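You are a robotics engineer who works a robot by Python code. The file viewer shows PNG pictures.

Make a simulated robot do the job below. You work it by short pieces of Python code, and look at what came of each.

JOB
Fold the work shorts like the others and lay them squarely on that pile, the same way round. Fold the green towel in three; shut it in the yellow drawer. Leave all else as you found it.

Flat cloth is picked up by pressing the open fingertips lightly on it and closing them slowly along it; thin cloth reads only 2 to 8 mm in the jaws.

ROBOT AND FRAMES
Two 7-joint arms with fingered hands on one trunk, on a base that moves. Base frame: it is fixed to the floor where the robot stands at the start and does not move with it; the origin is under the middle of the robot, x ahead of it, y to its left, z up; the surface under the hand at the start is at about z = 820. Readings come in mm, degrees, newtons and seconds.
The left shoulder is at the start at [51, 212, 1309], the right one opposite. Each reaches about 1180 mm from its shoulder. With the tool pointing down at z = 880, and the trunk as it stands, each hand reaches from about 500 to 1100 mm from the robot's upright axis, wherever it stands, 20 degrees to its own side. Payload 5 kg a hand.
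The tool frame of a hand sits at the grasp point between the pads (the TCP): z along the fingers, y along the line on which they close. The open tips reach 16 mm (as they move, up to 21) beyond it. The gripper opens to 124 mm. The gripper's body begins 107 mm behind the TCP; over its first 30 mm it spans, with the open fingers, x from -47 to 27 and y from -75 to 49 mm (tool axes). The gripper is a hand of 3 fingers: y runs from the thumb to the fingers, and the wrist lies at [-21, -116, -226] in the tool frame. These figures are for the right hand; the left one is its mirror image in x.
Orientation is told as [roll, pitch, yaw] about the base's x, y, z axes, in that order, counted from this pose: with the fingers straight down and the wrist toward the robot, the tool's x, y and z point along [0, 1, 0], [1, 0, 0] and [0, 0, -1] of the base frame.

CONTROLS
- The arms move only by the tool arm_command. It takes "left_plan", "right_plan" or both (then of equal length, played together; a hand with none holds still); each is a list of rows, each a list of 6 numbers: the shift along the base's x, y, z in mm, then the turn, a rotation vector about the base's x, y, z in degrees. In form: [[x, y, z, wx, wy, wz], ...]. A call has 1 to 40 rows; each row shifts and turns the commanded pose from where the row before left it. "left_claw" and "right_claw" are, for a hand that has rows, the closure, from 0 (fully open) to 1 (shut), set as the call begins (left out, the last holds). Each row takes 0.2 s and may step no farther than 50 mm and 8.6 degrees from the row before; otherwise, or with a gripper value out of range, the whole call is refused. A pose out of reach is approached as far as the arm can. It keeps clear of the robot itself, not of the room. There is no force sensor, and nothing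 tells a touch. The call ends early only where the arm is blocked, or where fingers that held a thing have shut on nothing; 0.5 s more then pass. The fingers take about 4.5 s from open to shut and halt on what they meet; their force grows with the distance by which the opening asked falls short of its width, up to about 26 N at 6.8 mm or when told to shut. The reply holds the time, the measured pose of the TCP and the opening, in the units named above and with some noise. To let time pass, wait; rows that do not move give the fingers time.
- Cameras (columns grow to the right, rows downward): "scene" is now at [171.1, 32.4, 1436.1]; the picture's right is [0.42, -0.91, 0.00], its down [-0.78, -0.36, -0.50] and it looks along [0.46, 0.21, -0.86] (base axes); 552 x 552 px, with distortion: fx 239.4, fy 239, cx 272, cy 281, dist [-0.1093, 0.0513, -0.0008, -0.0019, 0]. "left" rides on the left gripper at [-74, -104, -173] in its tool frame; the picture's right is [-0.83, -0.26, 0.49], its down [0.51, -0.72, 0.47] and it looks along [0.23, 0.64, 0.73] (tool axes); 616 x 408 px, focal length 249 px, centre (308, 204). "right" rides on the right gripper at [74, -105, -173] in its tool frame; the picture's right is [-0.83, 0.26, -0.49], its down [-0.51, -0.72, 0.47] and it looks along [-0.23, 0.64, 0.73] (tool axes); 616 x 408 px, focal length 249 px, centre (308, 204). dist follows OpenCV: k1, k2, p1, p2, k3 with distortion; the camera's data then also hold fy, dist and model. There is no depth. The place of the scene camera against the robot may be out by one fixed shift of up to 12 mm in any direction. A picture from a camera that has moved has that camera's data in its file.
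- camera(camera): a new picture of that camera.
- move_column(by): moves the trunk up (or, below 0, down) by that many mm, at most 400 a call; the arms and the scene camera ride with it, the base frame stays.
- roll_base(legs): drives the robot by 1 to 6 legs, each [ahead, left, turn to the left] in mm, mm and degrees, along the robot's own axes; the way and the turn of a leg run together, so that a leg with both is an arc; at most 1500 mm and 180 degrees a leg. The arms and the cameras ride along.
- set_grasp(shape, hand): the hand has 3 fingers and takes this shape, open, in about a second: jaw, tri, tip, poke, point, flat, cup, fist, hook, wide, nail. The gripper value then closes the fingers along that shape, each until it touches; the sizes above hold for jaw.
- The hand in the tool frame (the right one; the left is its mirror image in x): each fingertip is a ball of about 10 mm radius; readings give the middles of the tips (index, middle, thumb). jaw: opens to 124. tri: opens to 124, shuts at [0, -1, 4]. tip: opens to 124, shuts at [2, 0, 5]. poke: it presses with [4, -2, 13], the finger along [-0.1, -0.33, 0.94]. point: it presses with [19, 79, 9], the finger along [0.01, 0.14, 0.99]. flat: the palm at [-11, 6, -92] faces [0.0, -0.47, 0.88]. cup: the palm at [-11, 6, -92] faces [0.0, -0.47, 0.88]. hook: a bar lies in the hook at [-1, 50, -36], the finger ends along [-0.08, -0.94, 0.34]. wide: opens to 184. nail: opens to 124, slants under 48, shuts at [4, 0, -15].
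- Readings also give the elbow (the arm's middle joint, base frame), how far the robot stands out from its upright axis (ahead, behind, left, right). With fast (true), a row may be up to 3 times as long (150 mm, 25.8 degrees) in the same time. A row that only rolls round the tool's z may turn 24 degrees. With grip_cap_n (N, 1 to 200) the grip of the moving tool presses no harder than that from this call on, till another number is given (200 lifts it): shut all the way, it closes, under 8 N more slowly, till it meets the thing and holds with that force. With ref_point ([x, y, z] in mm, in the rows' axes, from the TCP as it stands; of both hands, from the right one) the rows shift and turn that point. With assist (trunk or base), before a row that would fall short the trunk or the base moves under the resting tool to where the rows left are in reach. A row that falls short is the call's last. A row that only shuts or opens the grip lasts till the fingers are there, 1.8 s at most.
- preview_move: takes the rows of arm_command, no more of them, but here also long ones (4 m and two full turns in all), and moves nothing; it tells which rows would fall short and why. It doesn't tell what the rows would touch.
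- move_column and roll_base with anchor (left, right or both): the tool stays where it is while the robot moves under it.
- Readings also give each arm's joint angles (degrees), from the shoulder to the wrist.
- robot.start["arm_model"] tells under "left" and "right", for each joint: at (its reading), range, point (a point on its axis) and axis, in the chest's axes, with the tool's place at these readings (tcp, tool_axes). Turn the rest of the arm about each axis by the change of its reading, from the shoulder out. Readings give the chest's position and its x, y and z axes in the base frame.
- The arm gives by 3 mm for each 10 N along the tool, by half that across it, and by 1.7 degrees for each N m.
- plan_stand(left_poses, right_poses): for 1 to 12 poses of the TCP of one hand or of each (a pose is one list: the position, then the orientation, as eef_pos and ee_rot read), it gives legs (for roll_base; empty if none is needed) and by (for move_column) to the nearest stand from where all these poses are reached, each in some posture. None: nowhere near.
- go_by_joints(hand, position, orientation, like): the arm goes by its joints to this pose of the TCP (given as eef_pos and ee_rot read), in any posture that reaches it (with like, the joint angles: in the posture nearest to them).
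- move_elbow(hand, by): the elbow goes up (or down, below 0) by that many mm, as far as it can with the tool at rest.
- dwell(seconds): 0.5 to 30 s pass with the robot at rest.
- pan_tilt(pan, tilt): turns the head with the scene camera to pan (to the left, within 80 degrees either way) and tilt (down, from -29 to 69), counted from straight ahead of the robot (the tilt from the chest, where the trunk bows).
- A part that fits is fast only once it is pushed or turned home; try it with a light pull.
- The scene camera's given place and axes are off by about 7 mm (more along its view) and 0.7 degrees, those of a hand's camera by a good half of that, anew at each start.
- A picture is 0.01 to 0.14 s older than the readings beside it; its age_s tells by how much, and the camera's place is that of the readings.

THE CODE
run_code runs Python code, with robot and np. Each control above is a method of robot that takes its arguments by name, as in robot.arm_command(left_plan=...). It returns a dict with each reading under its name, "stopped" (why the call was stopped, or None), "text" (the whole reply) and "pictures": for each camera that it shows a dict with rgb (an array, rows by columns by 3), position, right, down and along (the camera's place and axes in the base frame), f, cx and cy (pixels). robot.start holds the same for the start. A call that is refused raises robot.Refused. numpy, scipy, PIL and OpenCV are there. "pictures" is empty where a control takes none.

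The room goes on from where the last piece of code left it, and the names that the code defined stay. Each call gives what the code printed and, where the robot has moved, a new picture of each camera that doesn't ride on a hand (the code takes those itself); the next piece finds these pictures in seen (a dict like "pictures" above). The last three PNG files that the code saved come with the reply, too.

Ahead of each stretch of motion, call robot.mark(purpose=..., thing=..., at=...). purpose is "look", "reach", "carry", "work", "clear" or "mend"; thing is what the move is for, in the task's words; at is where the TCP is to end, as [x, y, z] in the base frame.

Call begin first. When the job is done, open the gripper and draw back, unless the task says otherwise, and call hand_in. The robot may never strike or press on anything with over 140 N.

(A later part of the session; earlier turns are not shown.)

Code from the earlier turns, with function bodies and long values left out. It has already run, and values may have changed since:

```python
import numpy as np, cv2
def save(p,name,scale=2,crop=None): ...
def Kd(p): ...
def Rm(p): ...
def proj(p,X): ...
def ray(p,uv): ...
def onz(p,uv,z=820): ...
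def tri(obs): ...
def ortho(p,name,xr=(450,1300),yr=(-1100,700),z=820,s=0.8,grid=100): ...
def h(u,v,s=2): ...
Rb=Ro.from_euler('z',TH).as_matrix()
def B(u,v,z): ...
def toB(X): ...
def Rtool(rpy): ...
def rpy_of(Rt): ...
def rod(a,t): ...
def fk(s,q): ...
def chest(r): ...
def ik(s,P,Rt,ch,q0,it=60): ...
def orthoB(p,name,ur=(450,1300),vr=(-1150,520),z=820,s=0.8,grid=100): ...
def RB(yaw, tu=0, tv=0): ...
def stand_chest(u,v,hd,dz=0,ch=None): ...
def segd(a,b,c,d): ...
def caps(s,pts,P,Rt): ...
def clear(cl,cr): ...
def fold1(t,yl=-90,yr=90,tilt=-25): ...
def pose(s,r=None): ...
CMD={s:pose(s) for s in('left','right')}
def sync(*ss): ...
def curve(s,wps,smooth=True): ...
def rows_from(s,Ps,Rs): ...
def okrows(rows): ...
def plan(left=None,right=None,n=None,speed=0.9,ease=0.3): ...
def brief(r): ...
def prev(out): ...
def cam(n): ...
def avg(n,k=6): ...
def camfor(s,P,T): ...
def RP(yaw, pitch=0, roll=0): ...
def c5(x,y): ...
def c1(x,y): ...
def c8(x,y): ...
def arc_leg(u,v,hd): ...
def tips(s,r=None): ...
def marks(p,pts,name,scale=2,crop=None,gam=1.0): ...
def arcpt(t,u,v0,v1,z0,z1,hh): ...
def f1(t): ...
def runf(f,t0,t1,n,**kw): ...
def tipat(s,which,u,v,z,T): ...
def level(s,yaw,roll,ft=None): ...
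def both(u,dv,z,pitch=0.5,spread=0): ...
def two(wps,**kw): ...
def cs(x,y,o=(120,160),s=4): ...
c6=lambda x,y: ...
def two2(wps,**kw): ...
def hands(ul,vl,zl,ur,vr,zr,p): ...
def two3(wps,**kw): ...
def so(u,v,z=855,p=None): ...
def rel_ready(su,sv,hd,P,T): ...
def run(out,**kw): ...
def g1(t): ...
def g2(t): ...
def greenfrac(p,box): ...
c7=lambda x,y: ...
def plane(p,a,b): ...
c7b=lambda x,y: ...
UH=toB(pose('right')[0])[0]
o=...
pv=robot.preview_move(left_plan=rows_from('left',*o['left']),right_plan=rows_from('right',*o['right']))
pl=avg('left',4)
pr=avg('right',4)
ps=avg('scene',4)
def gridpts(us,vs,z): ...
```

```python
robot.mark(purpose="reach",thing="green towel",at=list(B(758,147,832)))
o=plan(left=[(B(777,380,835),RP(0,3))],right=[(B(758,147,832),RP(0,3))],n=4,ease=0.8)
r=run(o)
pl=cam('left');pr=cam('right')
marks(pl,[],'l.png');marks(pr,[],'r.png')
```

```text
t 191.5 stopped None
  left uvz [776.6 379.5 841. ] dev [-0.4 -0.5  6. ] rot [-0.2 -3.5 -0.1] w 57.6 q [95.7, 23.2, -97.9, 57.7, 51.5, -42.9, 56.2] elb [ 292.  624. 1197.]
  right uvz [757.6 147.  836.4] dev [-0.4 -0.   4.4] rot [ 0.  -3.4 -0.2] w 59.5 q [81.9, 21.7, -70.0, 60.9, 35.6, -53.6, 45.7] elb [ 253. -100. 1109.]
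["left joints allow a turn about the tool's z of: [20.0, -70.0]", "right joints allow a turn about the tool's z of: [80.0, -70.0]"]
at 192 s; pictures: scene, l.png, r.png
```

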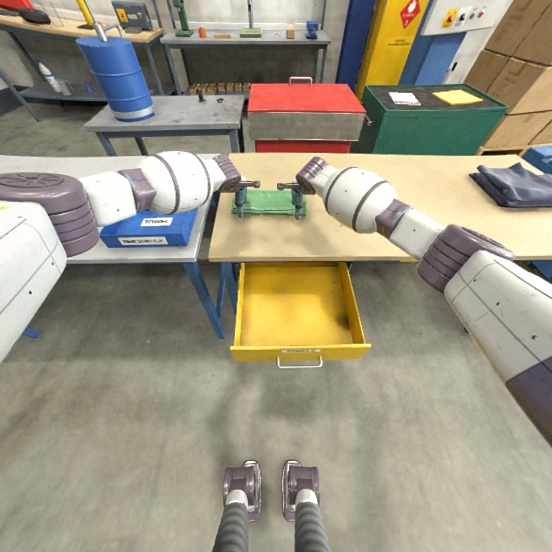

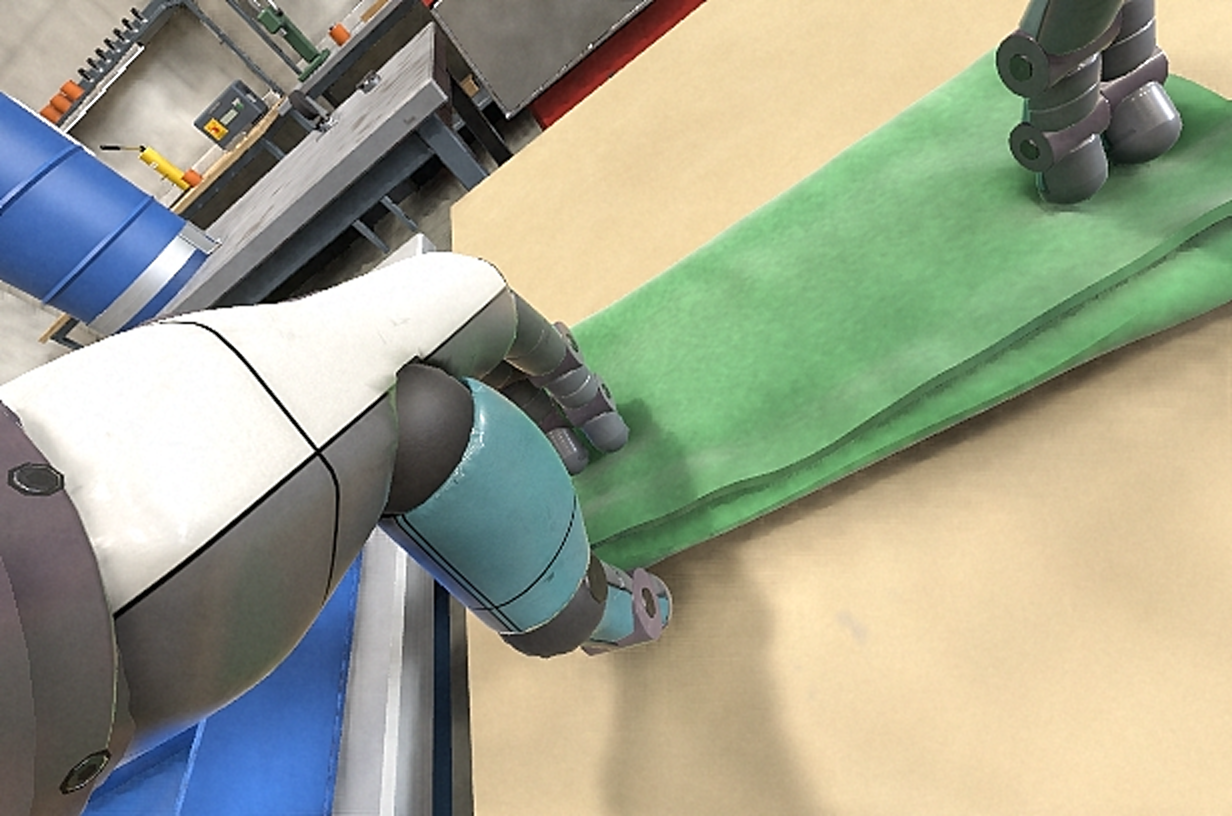

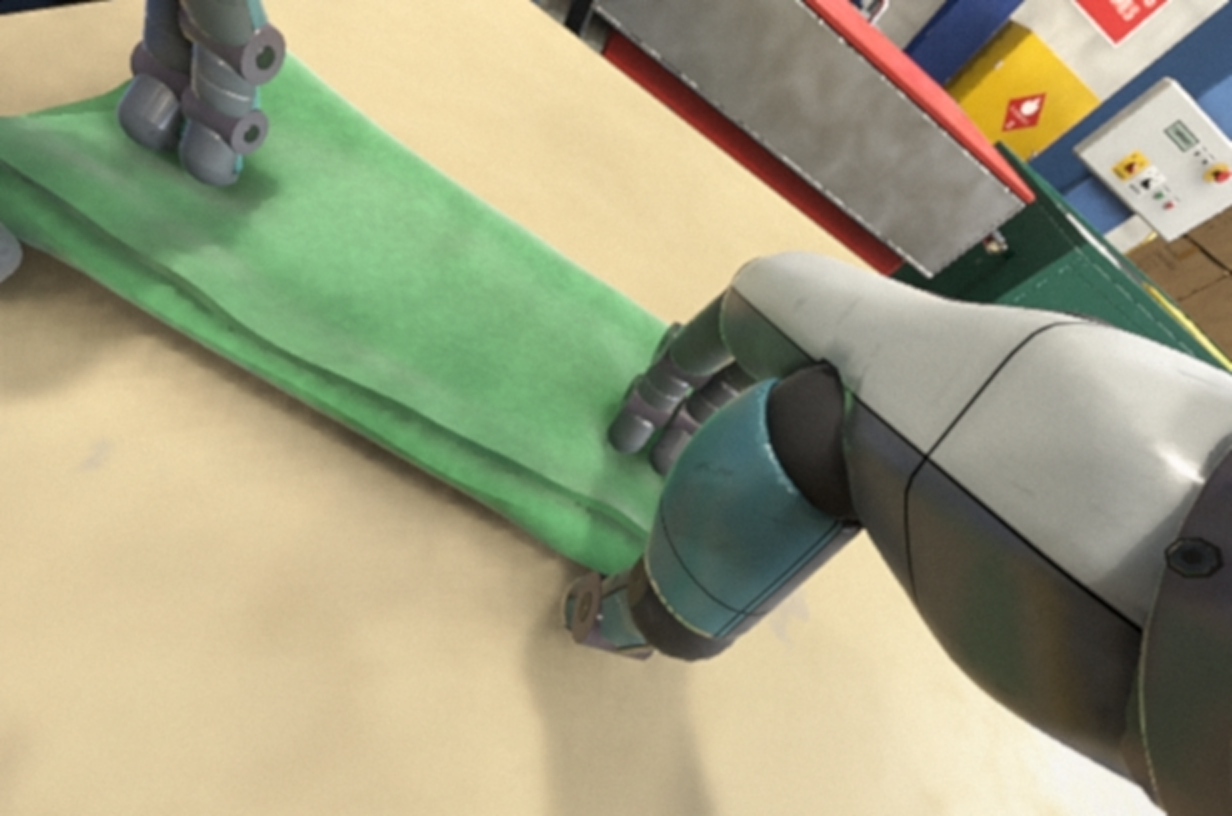

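```python
o=plan(left=[(B(777,380,836),RP(0,2))],right=[(B(758,147,832.5),RP(0,1.5))],n=13,ease=0)
r=run(o,left_claw=1.0,right_claw=1.0)
pl=cam('left');pr=cam('right');ps=avg('scene',4)
marks(pl,[],'l.png');marks(pr,[],'r.png');marks(ps,[],'s.png',scale=5,crop=(200,150,360,270))
```

```text
t 194.7 stopped None
  left uvz [776.8 379.3 843.3] dev [-0.2 -0.7  7.3] rot [-0.1 -2.5 -0.2] w 5.4 q [96.0, 22.9, -97.6, 57.0, 53.5, -43.6, 54.3] elb [ 294.  621. 1198.]
  right uvz [757.8 148.3 837.8] dev [-0.2  1.3  5.3] rot [ 0.2 -2.1  0.1] w 5.0 q [82.4, 21.2, -69.8, 59.9, 37.5, -54.2, 44.0] elb [ 256.  -96. 1111.]
["left joints allow a turn about the tool's z of: [60.0, -70.0]", "right joints allow a turn about the tool's z of: [70.0, -70.0]"]
at 195 s; pictures: scene, l.png, r.png, s.png
```

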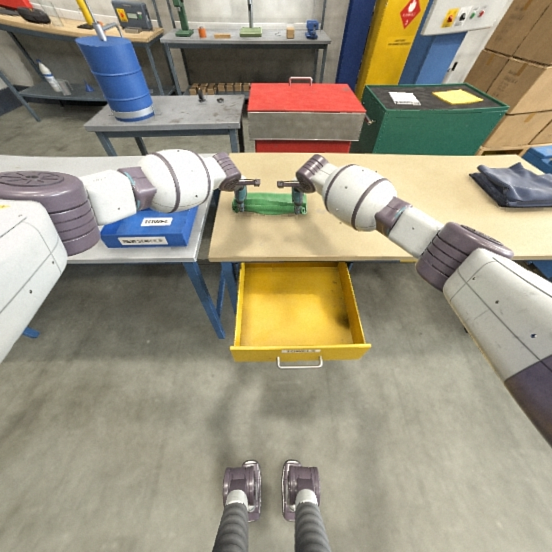

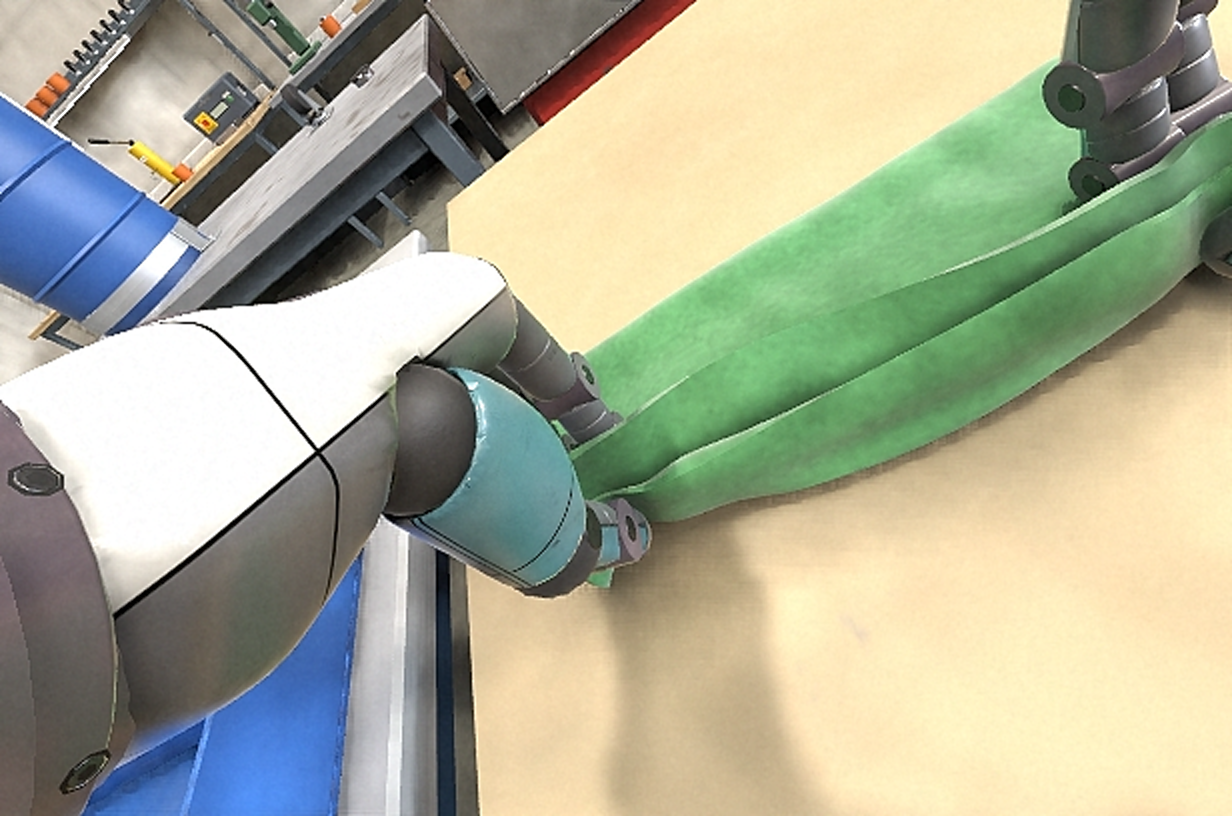

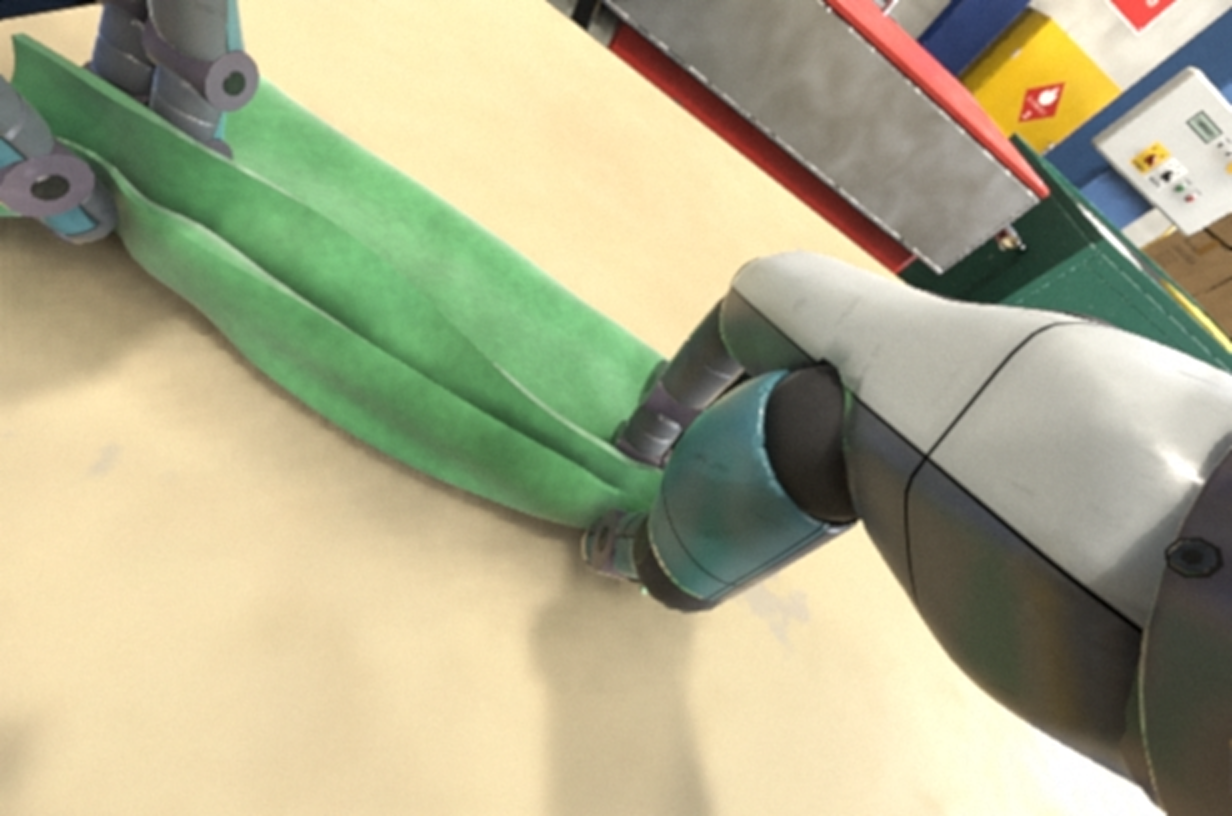

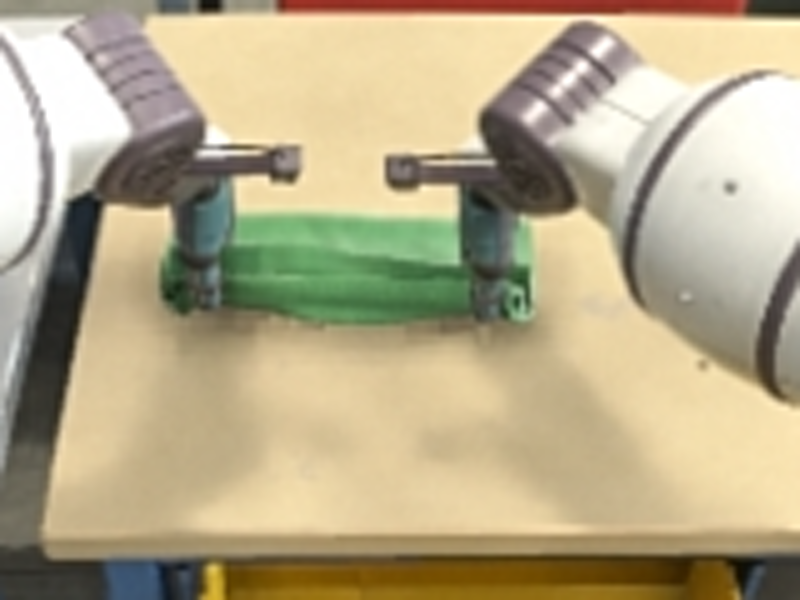

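```python
def HP(u,dv,z,pitch):
    # right-hand frame u,z ; left has own offsets
    return ((B(u+LU,379.5+dv,z+4),RP(0,pitch)),(B(u,147+dv,z),RP(0,pitch)))
def both(ws):
    L=[];R=[]
    for w in ws:
        global LU
        LU=w[4] if len(w)>4 else 10
        a,b=HP(*w[:4]);L.append(a);R.append(b)
    return dict(left=L,right=R)
w1=[(762,0,880,4,18),(750,-8,950,8,15),(680,-35,985,12,12),(560,-75,975,18,10),(485,-92,920,22,10),(474,-93,860,25,10)]
w2=[(474,-93,800,25),(472,-93,765,25),(440,-93,725,20),(385,-93,675,10),(338,-93,642,2)]
o=plan(**both(w1+w2))
print(len(o['left'][0]))
pv=robot.preview_move(left_plan=rows_from('left',*o['left']),right_plan=rows_from('right',*o['right']))
print(pv['text'])
```

```text
20
every row is in reach
left fingertips at the last pose, as now bent (base frame): [[305.0, 337.0, 642.0], [301.0, 361.0, 643.0], [280.0, 341.0, 643.0]]
right fingertips at the last pose, as now bent (base frame): [[333.0, 122.0, 637.0], [337.0, 101.0, 638.0], [310.0, 112.0, 637.0]]
at 195 s; pictures: scene
```

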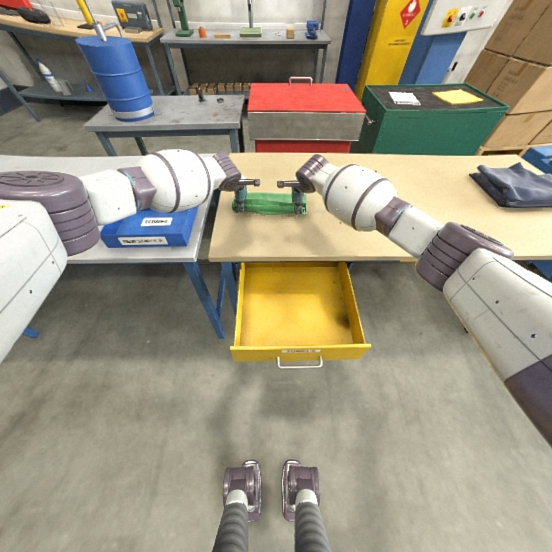

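```python
robot.mark(purpose="carry",thing="green towel",at=list(B(338,54,642)))
o=plan(**both([(762,0,880,4,18),(752,-6,945,8,15),(700,-28,985,11,12)]),n=10,ease=0.6)
r=run(o)
pl=cam('left');pr=cam('right');ps=avg('scene',4)
marks(pl,[],'l.png');marks(pr,[],'r.png');marks(ps,[],'s.png',scale=5,crop=(200,130,360,270))
```

```text
t 197.8 stopped None
  left uvz [711.4 351.7 990.5] dev [-0.6  0.2  1.5] rot [ -0.  -10.8   0.2] w 5.0 q [103.8, 33.5, -95.8, 86.1, 40.2, -57.4, 71.4] elb [ 270.  703. 1265.]
  right uvz [700.  119.3 985. ] dev [0.  0.3 0. ] rot [  0.1 -11.    0.1] w 1.8 q [83.7, 34.9, -66.3, 88.3, 31.7, -64.8, 53.1] elb [ 218. -202. 1144.]
["left joints allow a turn about the tool's z of: [130.0, -140.0]", "right joints allow a turn about the tool's z of: [160.0, -140.0]"]
at 198 s; pictures: scene, l.png, r.png, s.png
```

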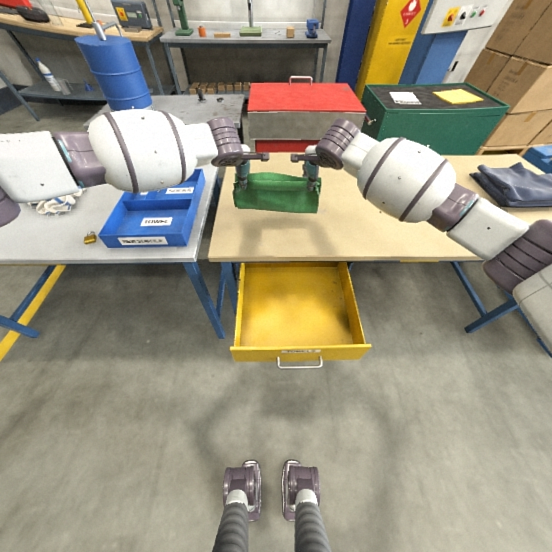

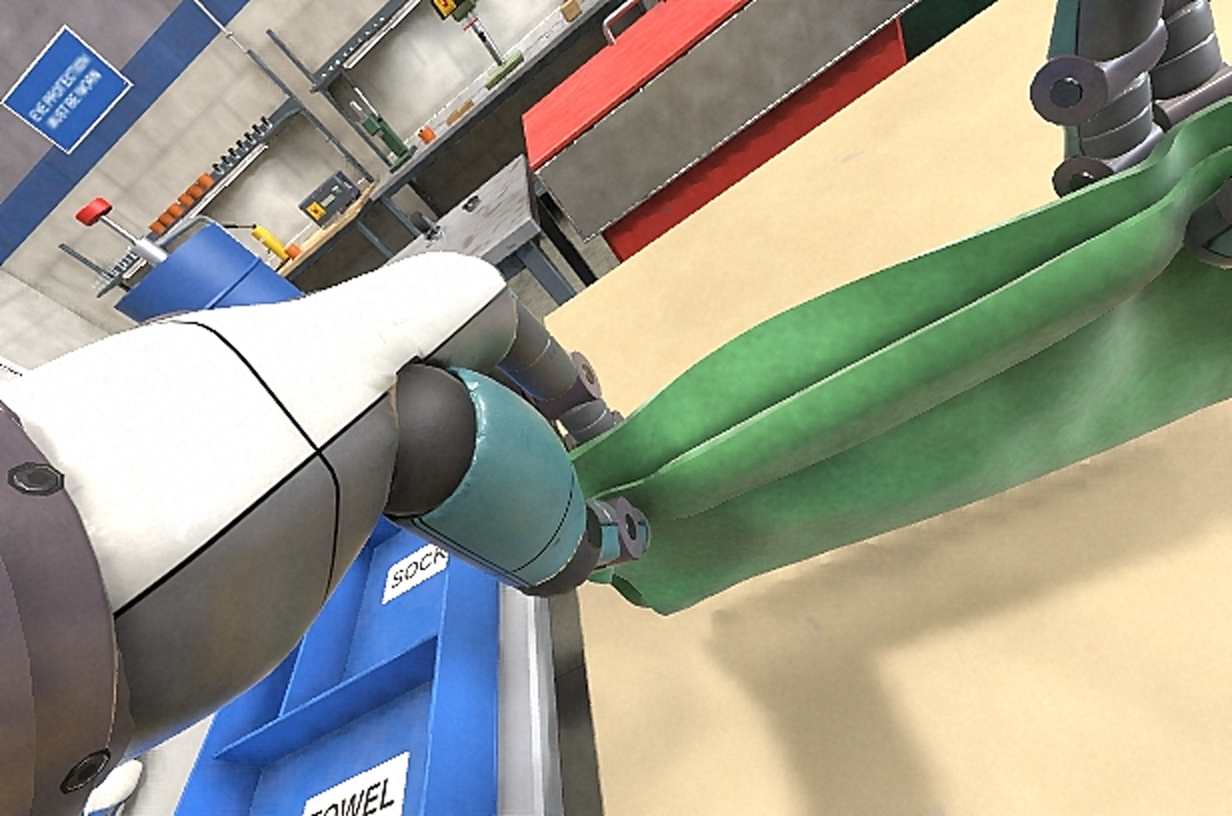

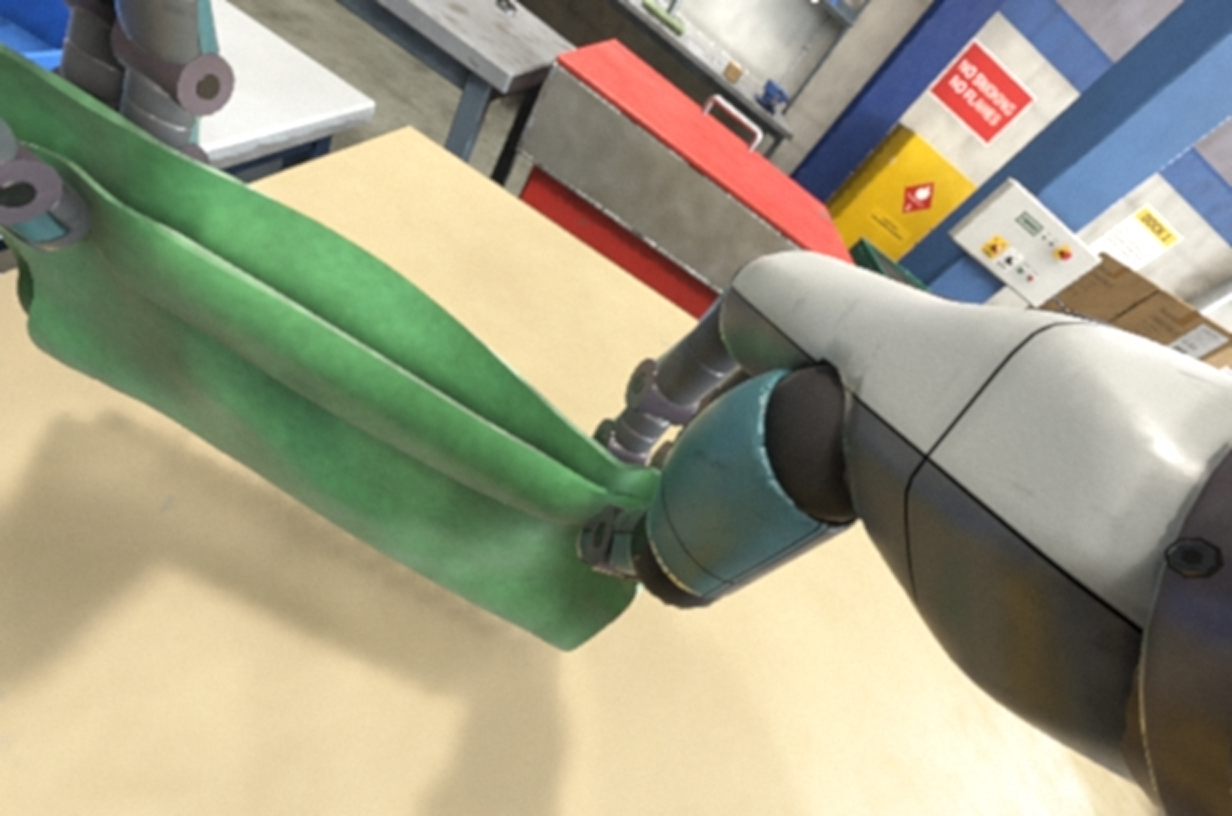

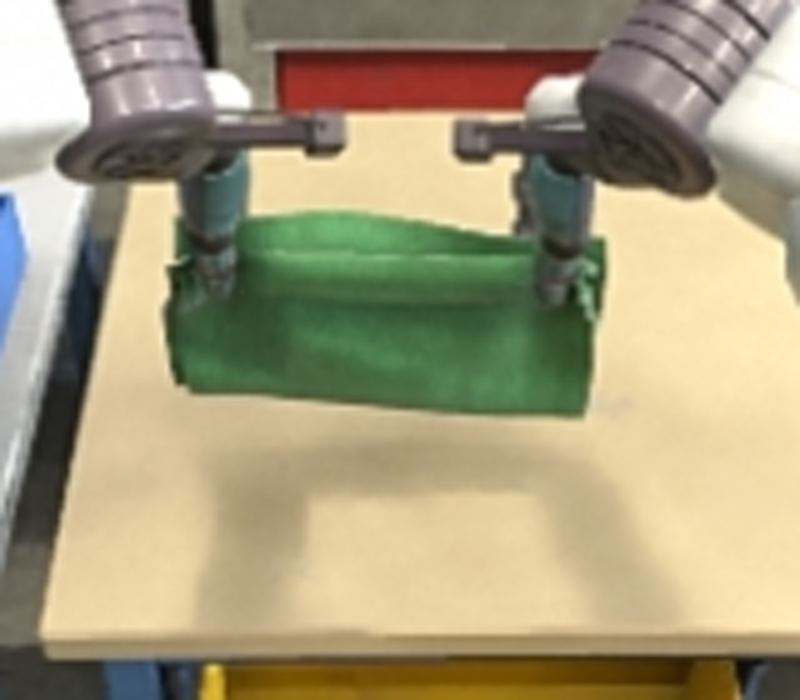

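```python
X,e=tri([(pr,h(568,650)),(ps,cs(585,415,(200,130),5))]);print(toB(X),e)
X,e=tri([(pl,h(665,613)),(pr,h(34,342)),(ps,cs(187,390,(200,130),5))]);print(toB(X),e)
ps=avg('scene',8)
pts=[B(u,v,z) for u in (238,400,632) for v in (-32,366) for z in (620,)]
marks(ps,pts,'s.png',scale=6,crop=(220,245,385,380))
```

```text
[688.5  84.9 875.4] [array([-1.4, -0.1]), array([ 0.4, -0.2])]
[720.6 382.9 873.4] [array([2.8, 2.7]), array([ 2.2, -5. ]), array([-0.1,  0.2])]
at 199 s; pictures: s.png
```

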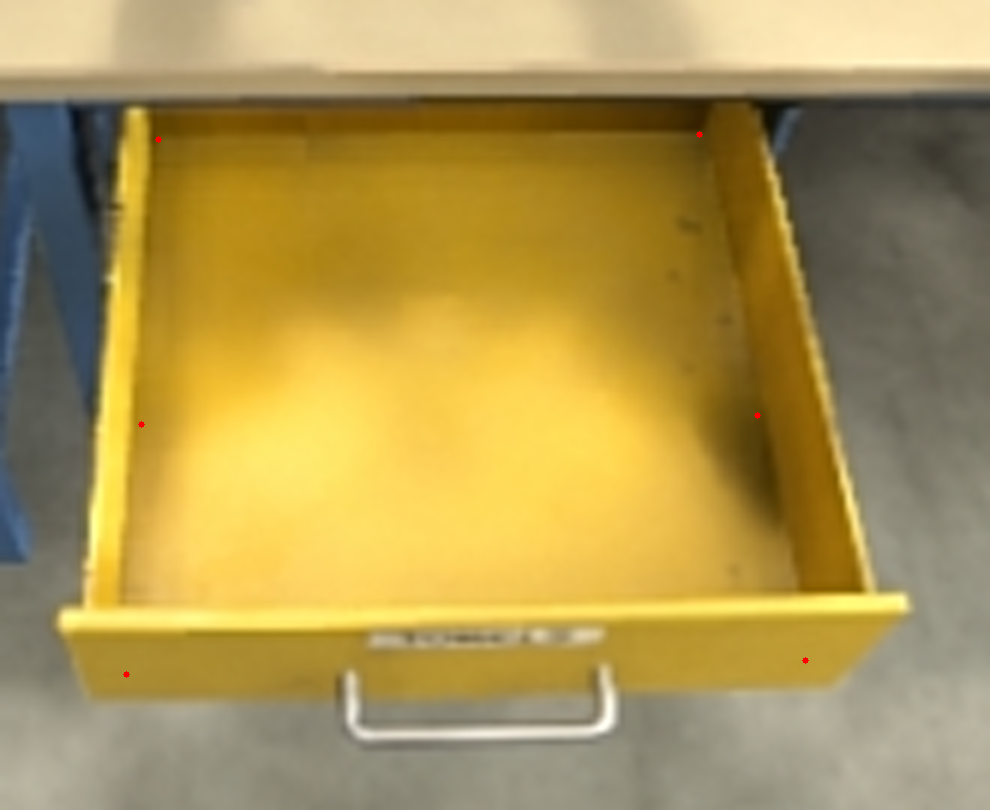

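```python
o=plan(**both([(580,-72,985,15,10),(490,-93,940,20,10),(468,-96,865,22,10),(468,-96,785,23,10)]),n=14,ease=0.6)
for P,T in zip(*o['right']): print(toB(P).round(),rpy_of(Rb.T@T))
r=run(o)
pl=avg('left',3);pr=avg('right',3);ps=avg('scene',6)
marks(pl,[],'l.png');marks(pr,[],'r.png');marks(ps,[],'s.png',scale=6,crop=(220,225,385,380))
```

```text
[686. 113. 985.] [ -0.  -11.5  -0. ]
[666. 105. 985.] [ -0.  -12.1  -0. ]
[642.  95. 985.] [ -0.  -12.9  -0. ]
[614.  86. 985.] [  0.  -13.8  -0. ]
[584.  76. 985.] [  0.  -14.9  -0. ]
[550.  67. 979.] [  0.  -16.5  -0. ]
[514.  59. 962.] [  0.  -18.2  -0. ]
[490.  54. 940.] [ -0. -20.   0.]
[476.  52. 911.] [  0.  -20.9  -0. ]
[469.  51. 876.] [  0.  -21.7  -0. ]
[468.  51. 846.] [  0.  -22.2  -0. ]
[468.  51. 821.] [  0.  -22.6  -0. ]
[468.  51. 800.] [ -0.  -22.8  -0. ]
[468.  51. 785.] [  0. -23.  -0.]
t 202.5 stopped None
  left uvz [477.4 283.  790.7] dev [-0.6 -0.5  1.7] rot [ -0.2 -23.    0.1] w 4.6 q [85.0, 34.1, -108.0, 110.2, -4.9, -76.6, 106.5] elb [ 226.  709. 1127.]
  right uvz [468.8  50.8 784.9] dev [ 0.8 -0.2 -0.1] rot [  0.1 -23.1  -0.2] w 1.4 q [54.2, 53.9, -71.1, 114.0, -11.9, -56.7, 85.1] elb [  25. -319. 1063.]
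["left joints allow a turn about the tool's z of: [350.0, -90.0]", "right joints allow a turn about the tool's z of: [100.0, -90.0]"]
at 203 s; pictures: scene, l.png, r.png, s.png
```

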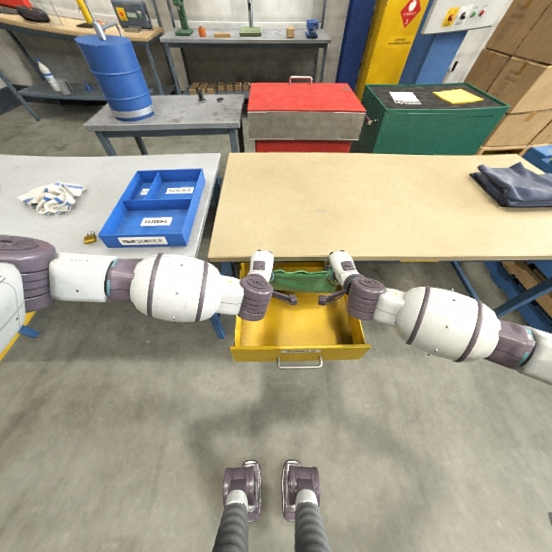

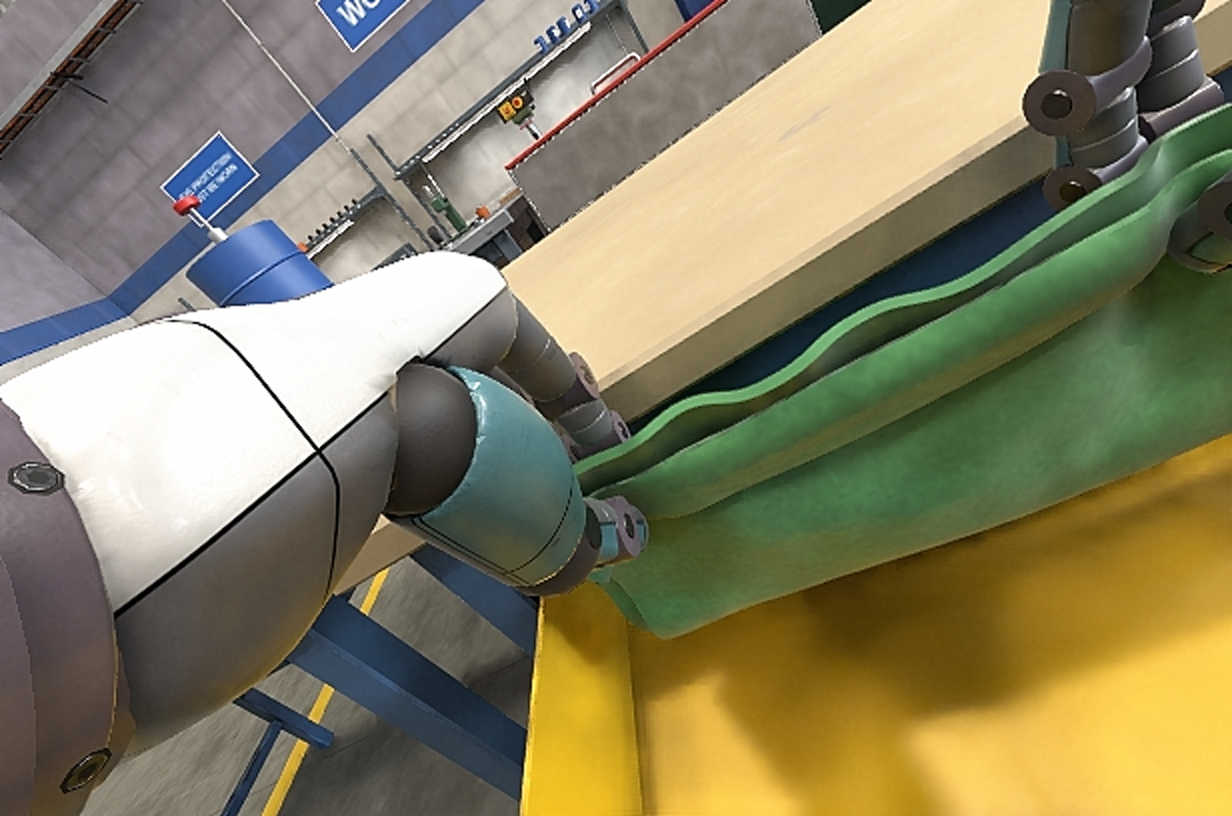

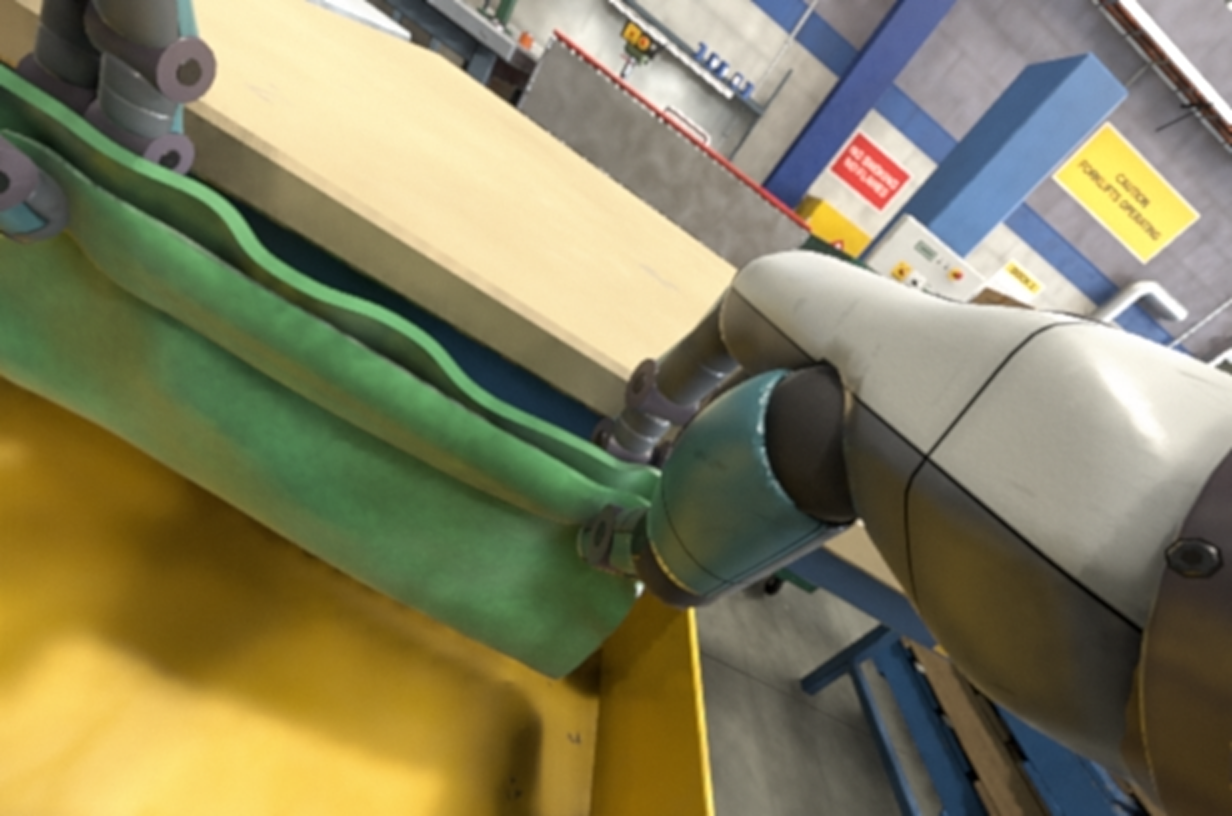

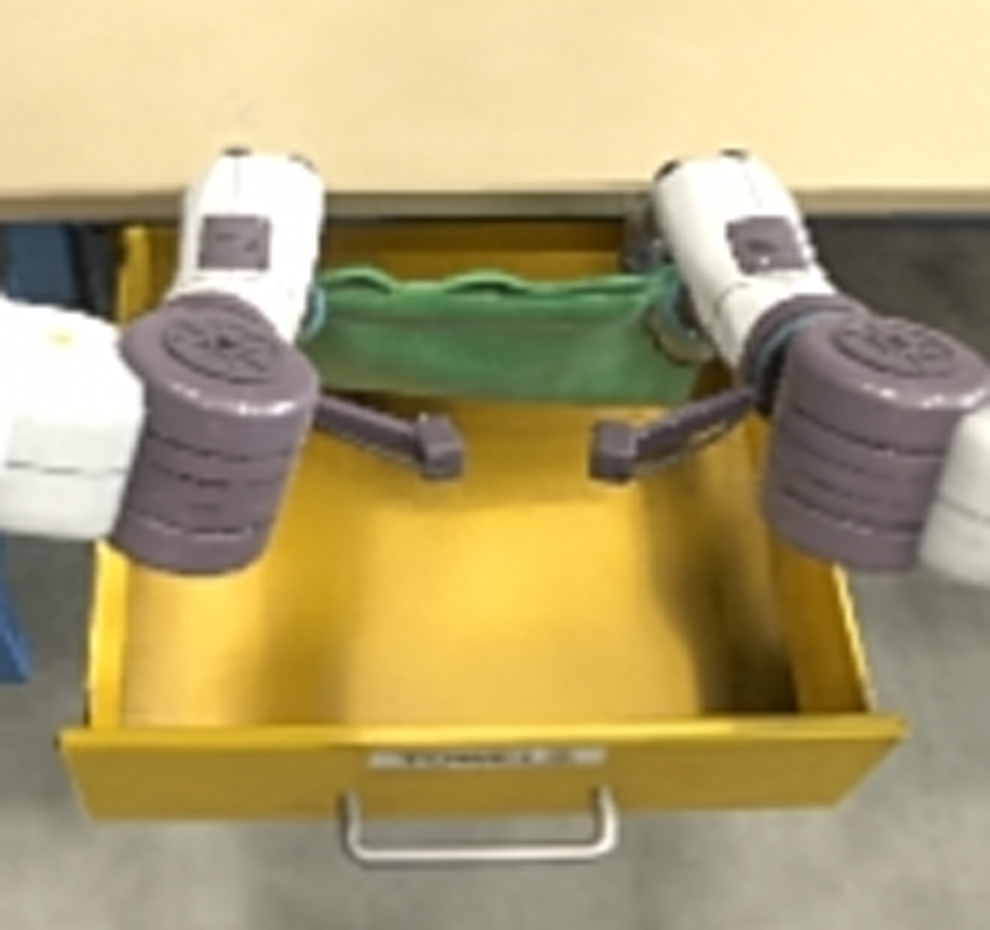

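```python
print(toB(ps['position']))
X,e=tri([(pr,h(574,738)),(ps,cs(690,224,(220,245),6))]);print(toB(X),e)
for s in [(675,275),(725,320)]:
    X,e=tri([(pr,h(515,790)),(ps,cs(*s,(220,245),6))]);print(toB(X),e)
# floor edges: left wall foot seen from left cam and scene
for z in (600,610,620,630,640):
    print(z,'L',toB(onz(pl,[h(630,660),h(641,810)],z))[:,:2].round().tolist(),toB(onz(ps,[cs(150,140,(220,245),6),cs(122,590,(220,245),6)],z))[:,:2].round().tolist(),
      'R',toB(onz(pr,[h(600,690),h(591,810)],z))[:,:2].round().tolist(),toB(onz(ps,[cs(708,135,(220,245),6),cs(800,590,(220,245),6)],z))[:,:2].round().tolist())
```

```text
[ -18.1  260.3 1444.7]
[360.   80.8 854.9] [array([ 58.2, -70.4]), array([-3.4,  8.2])]
[315.4 108.1 902.8] [array([ 279. , -127.7]), array([-4.8,  4.1])]
[402.5  27.7 714.9] [array([ 25.3, -10.1]), array([-4.4,  3.3])]
600 L [[558.0, 389.0], [460.0, 390.0]] [[647.0, 375.0], [297.0, 374.0]] R [[520.0, -51.0], [447.0, -51.0]] [[647.0, -46.0], [289.0, -44.0]]
610 L [[550.0, 383.0], [455.0, 384.0]] [[639.0, 373.0], [293.0, 373.0]] R [[513.0, -45.0], [442.0, -45.0]] [[639.0, -42.0], [285.0, -41.0]]
620 L [[542.0, 377.0], [451.0, 378.0]] [[631.0, 372.0], [289.0, 371.0]] R [[506.0, -39.0], [438.0, -40.0]] [[631.0, -39.0], [281.0, -37.0]]
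630 L [[535.0, 372.0], [446.0, 372.0]] [[623.0, 371.0], [286.0, 370.0]] R [[499.0, -34.0], [433.0, -34.0]] [[623.0, -35.0], [278.0, -33.0]]
640 L [[527.0, 366.0], [441.0, 366.0]] [[615.0, 369.0], [282.0, 369.0]] R [[492.0, -28.0], [428.0, -28.0]] [[615.0, -31.0], [274.0, -30.0]]
at 203 s; pictures: none, as the robot has not moved
```

```python
for a,s in [((574,738),(725,320)),((515,790),(692,368)),((574,738),(675,275))]:
    X,e=tri([(pr,h(*a)),(ps,cs(*s,(220,245),6))]);print(toB(X),e)
X,e=tri([(pr,h(560,680)),(ps,cs(680,403,(220,225),6))]);print('corner',toB(X),e)
print(toB(onz(pl,[h(668,638)],678)))
```

```text
[466.6 -20.2 627.8] [array([ 0.3, -0.8]), array([0. , 0.2])]
[435.6   5.8 618.6] [array([ 0.9, -0.7]), array([-0.1,  0.2])]
[373.7  68.6 808.7] [array([ 15.2, -27.8]), array([-0.7,  3.9])]
corner [454.9  24.6 690.4] [array([ 0.1, -3. ]), array([0.3, 0.7])]
[[499.4 317.7 678. ]]
at 203 s; pictures: none, as the robot has not moved
```

```python
o=plan(**both([(465,-96,755,22,10),(440,-96,722,19,10),(390,-96,684,11,10),(343,-96,656,5,10)]),n=10,ease=0.5)
r=run(o)
pl=avg('left',3);pr=avg('right',3);ps=avg('scene',6)
marks(pl,[],'l.png');marks(pr,[],'r.png');marks(ps,[],'s.png',scale=6,crop=(220,225,385,380))
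```

```text
t 206.0 stopped None
  left uvz [352.1 283.3 661.5] dev [-0.9 -0.2  1.5] rot [-0.  -5.1  0.3] w 2.9 q [76.7, 32.9, -110.7, 109.0, 3.4, -74.0, 107.0] elb [ 198.  702. 1072.]
  right uvz [343.2  51.2 655.6] dev [ 0.2  0.2 -0.4] rot [ 0.1 -5.1 -0.2] w 1.1 q [47.9, 54.0, -75.9, 112.6, -2.9, -57.0, 83.0] elb [  -5. -318. 1042.]
["left joints allow a turn about the tool's z of: [350.0, -90.0]", "right joints allow a turn about the tool's z of: [90.0, -80.0]"]
at 206 s; pictures: scene, l.png, r.png, s.png
```

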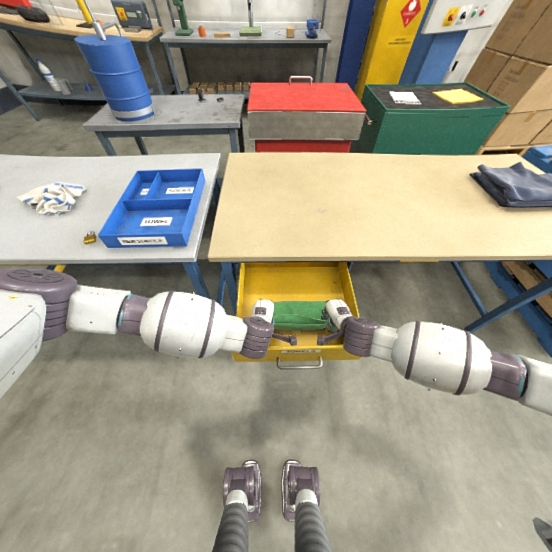

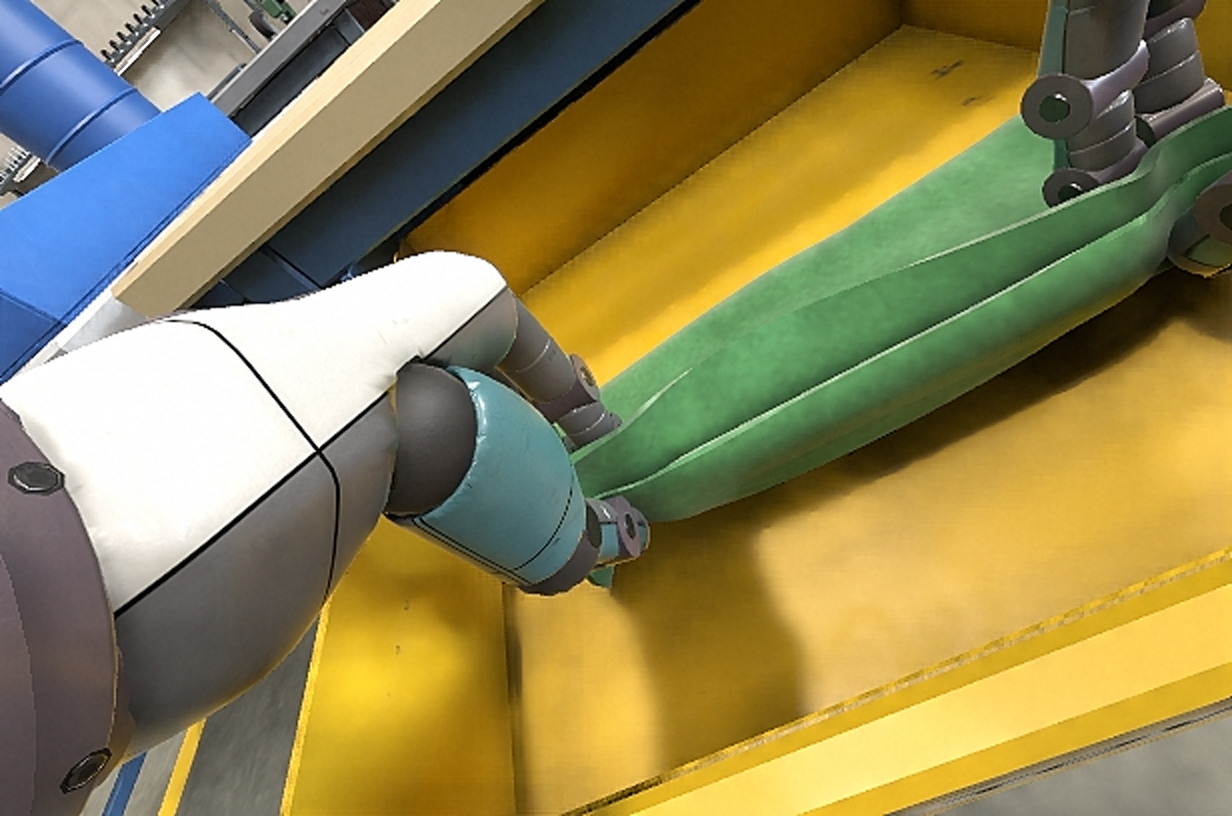

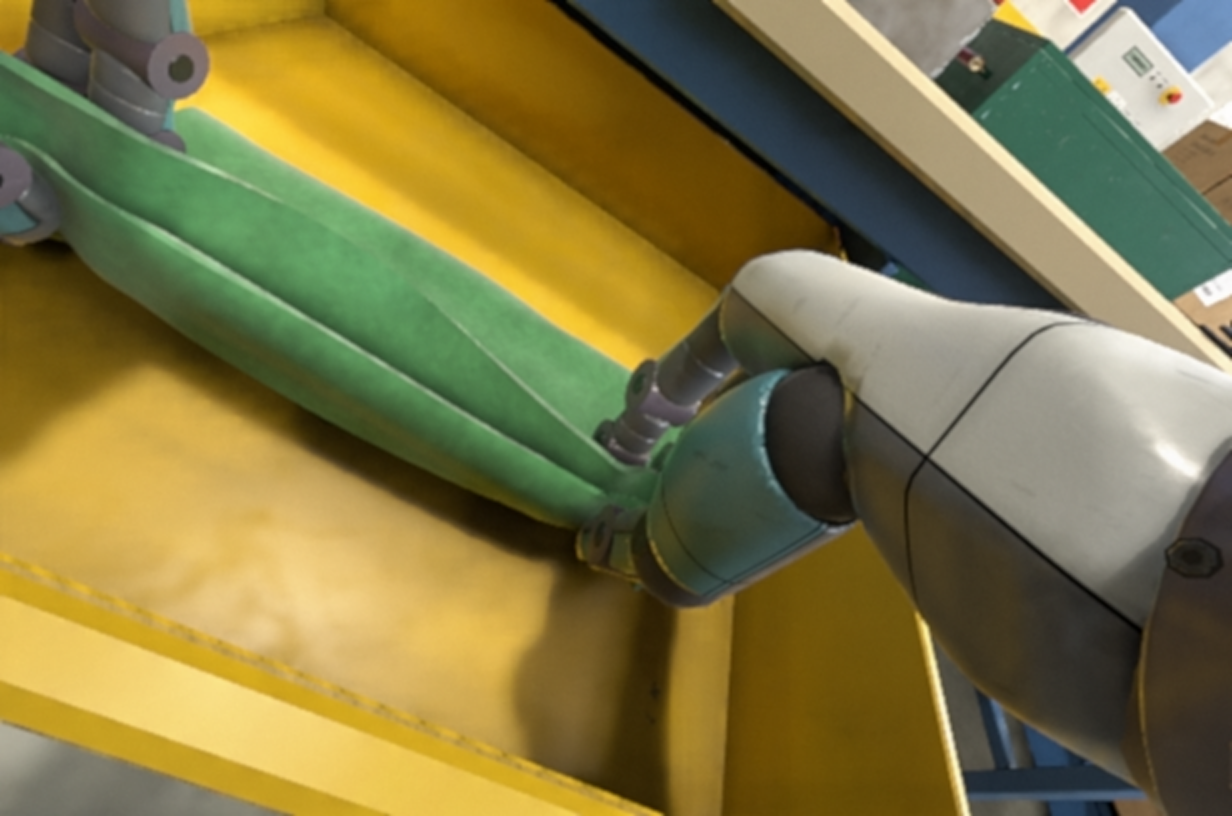

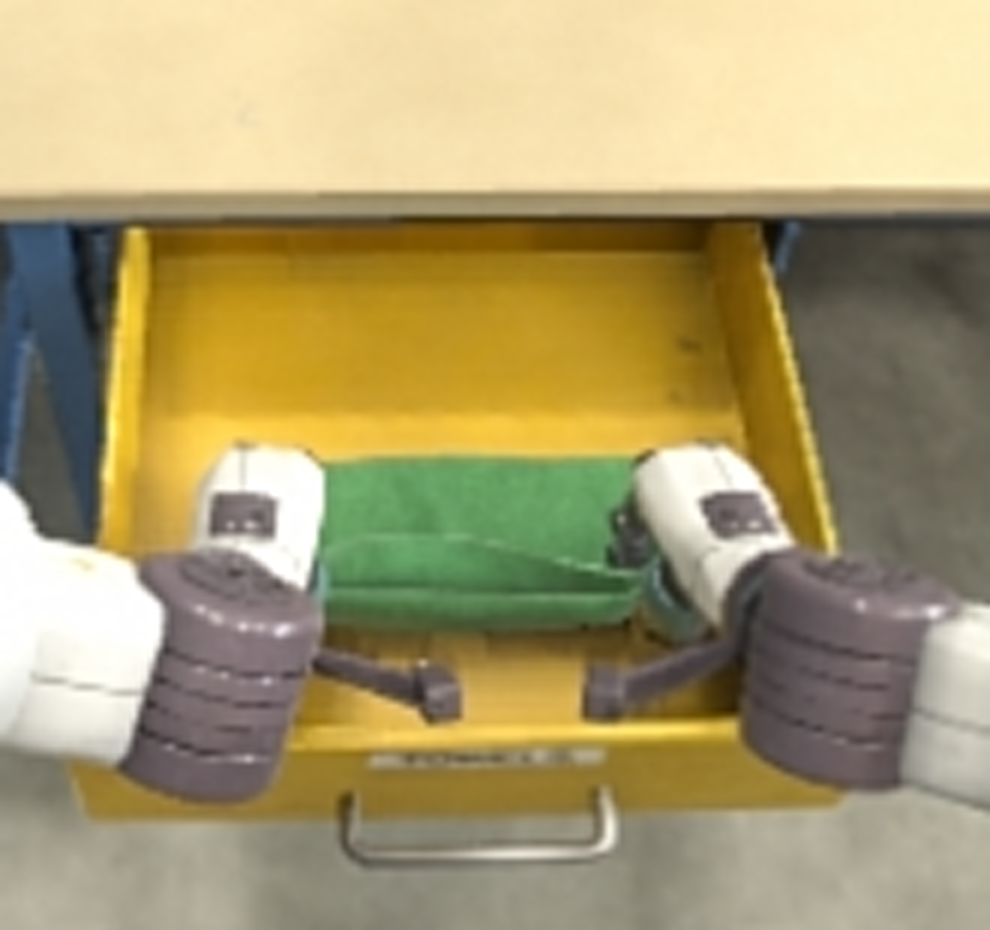

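```python
robot.mark(purpose="clear",thing="green towel",at=list(B(325,51,720)))
o=plan(**both([(312,-96,657,-3,10)]),n=8,ease=0)
r=run(o,left_claw=0.66,right_claw=0.66)
pl=avg('left',3);pr=avg('right',3);ps=avg('scene',6)
marks(pl,[],'l.png');marks(pr,[],'r.png');marks(ps,[],'s.png',scale=6,crop=(220,225,385,380))
```

```text
t 208.0 stopped None
  left uvz [321.5 283.2 662.7] dev [-0.5 -0.3  1.7] rot [-0.1  3.   0.1] w 42.6 q [77.7, 33.7, -110.1, 111.0, 12.7, -72.7, 103.8] elb [ 200.  707. 1080.]
  right uvz [312.4  50.8 657.1] dev [ 0.4 -0.2  0.1] rot [0.1 2.6 0.2] w 43.4 q [50.4, 55.3, -77.8, 114.7, 7.4, -59.2, 78.7] elb [   0. -325. 1056.]
["left joints allow a turn about the tool's z of: [90.0, -90.0]", "right joints allow a turn about the tool's z of: [80.0, -60.0]"]
at 208 s; pictures: scene, l.png, r.png, s.png
```

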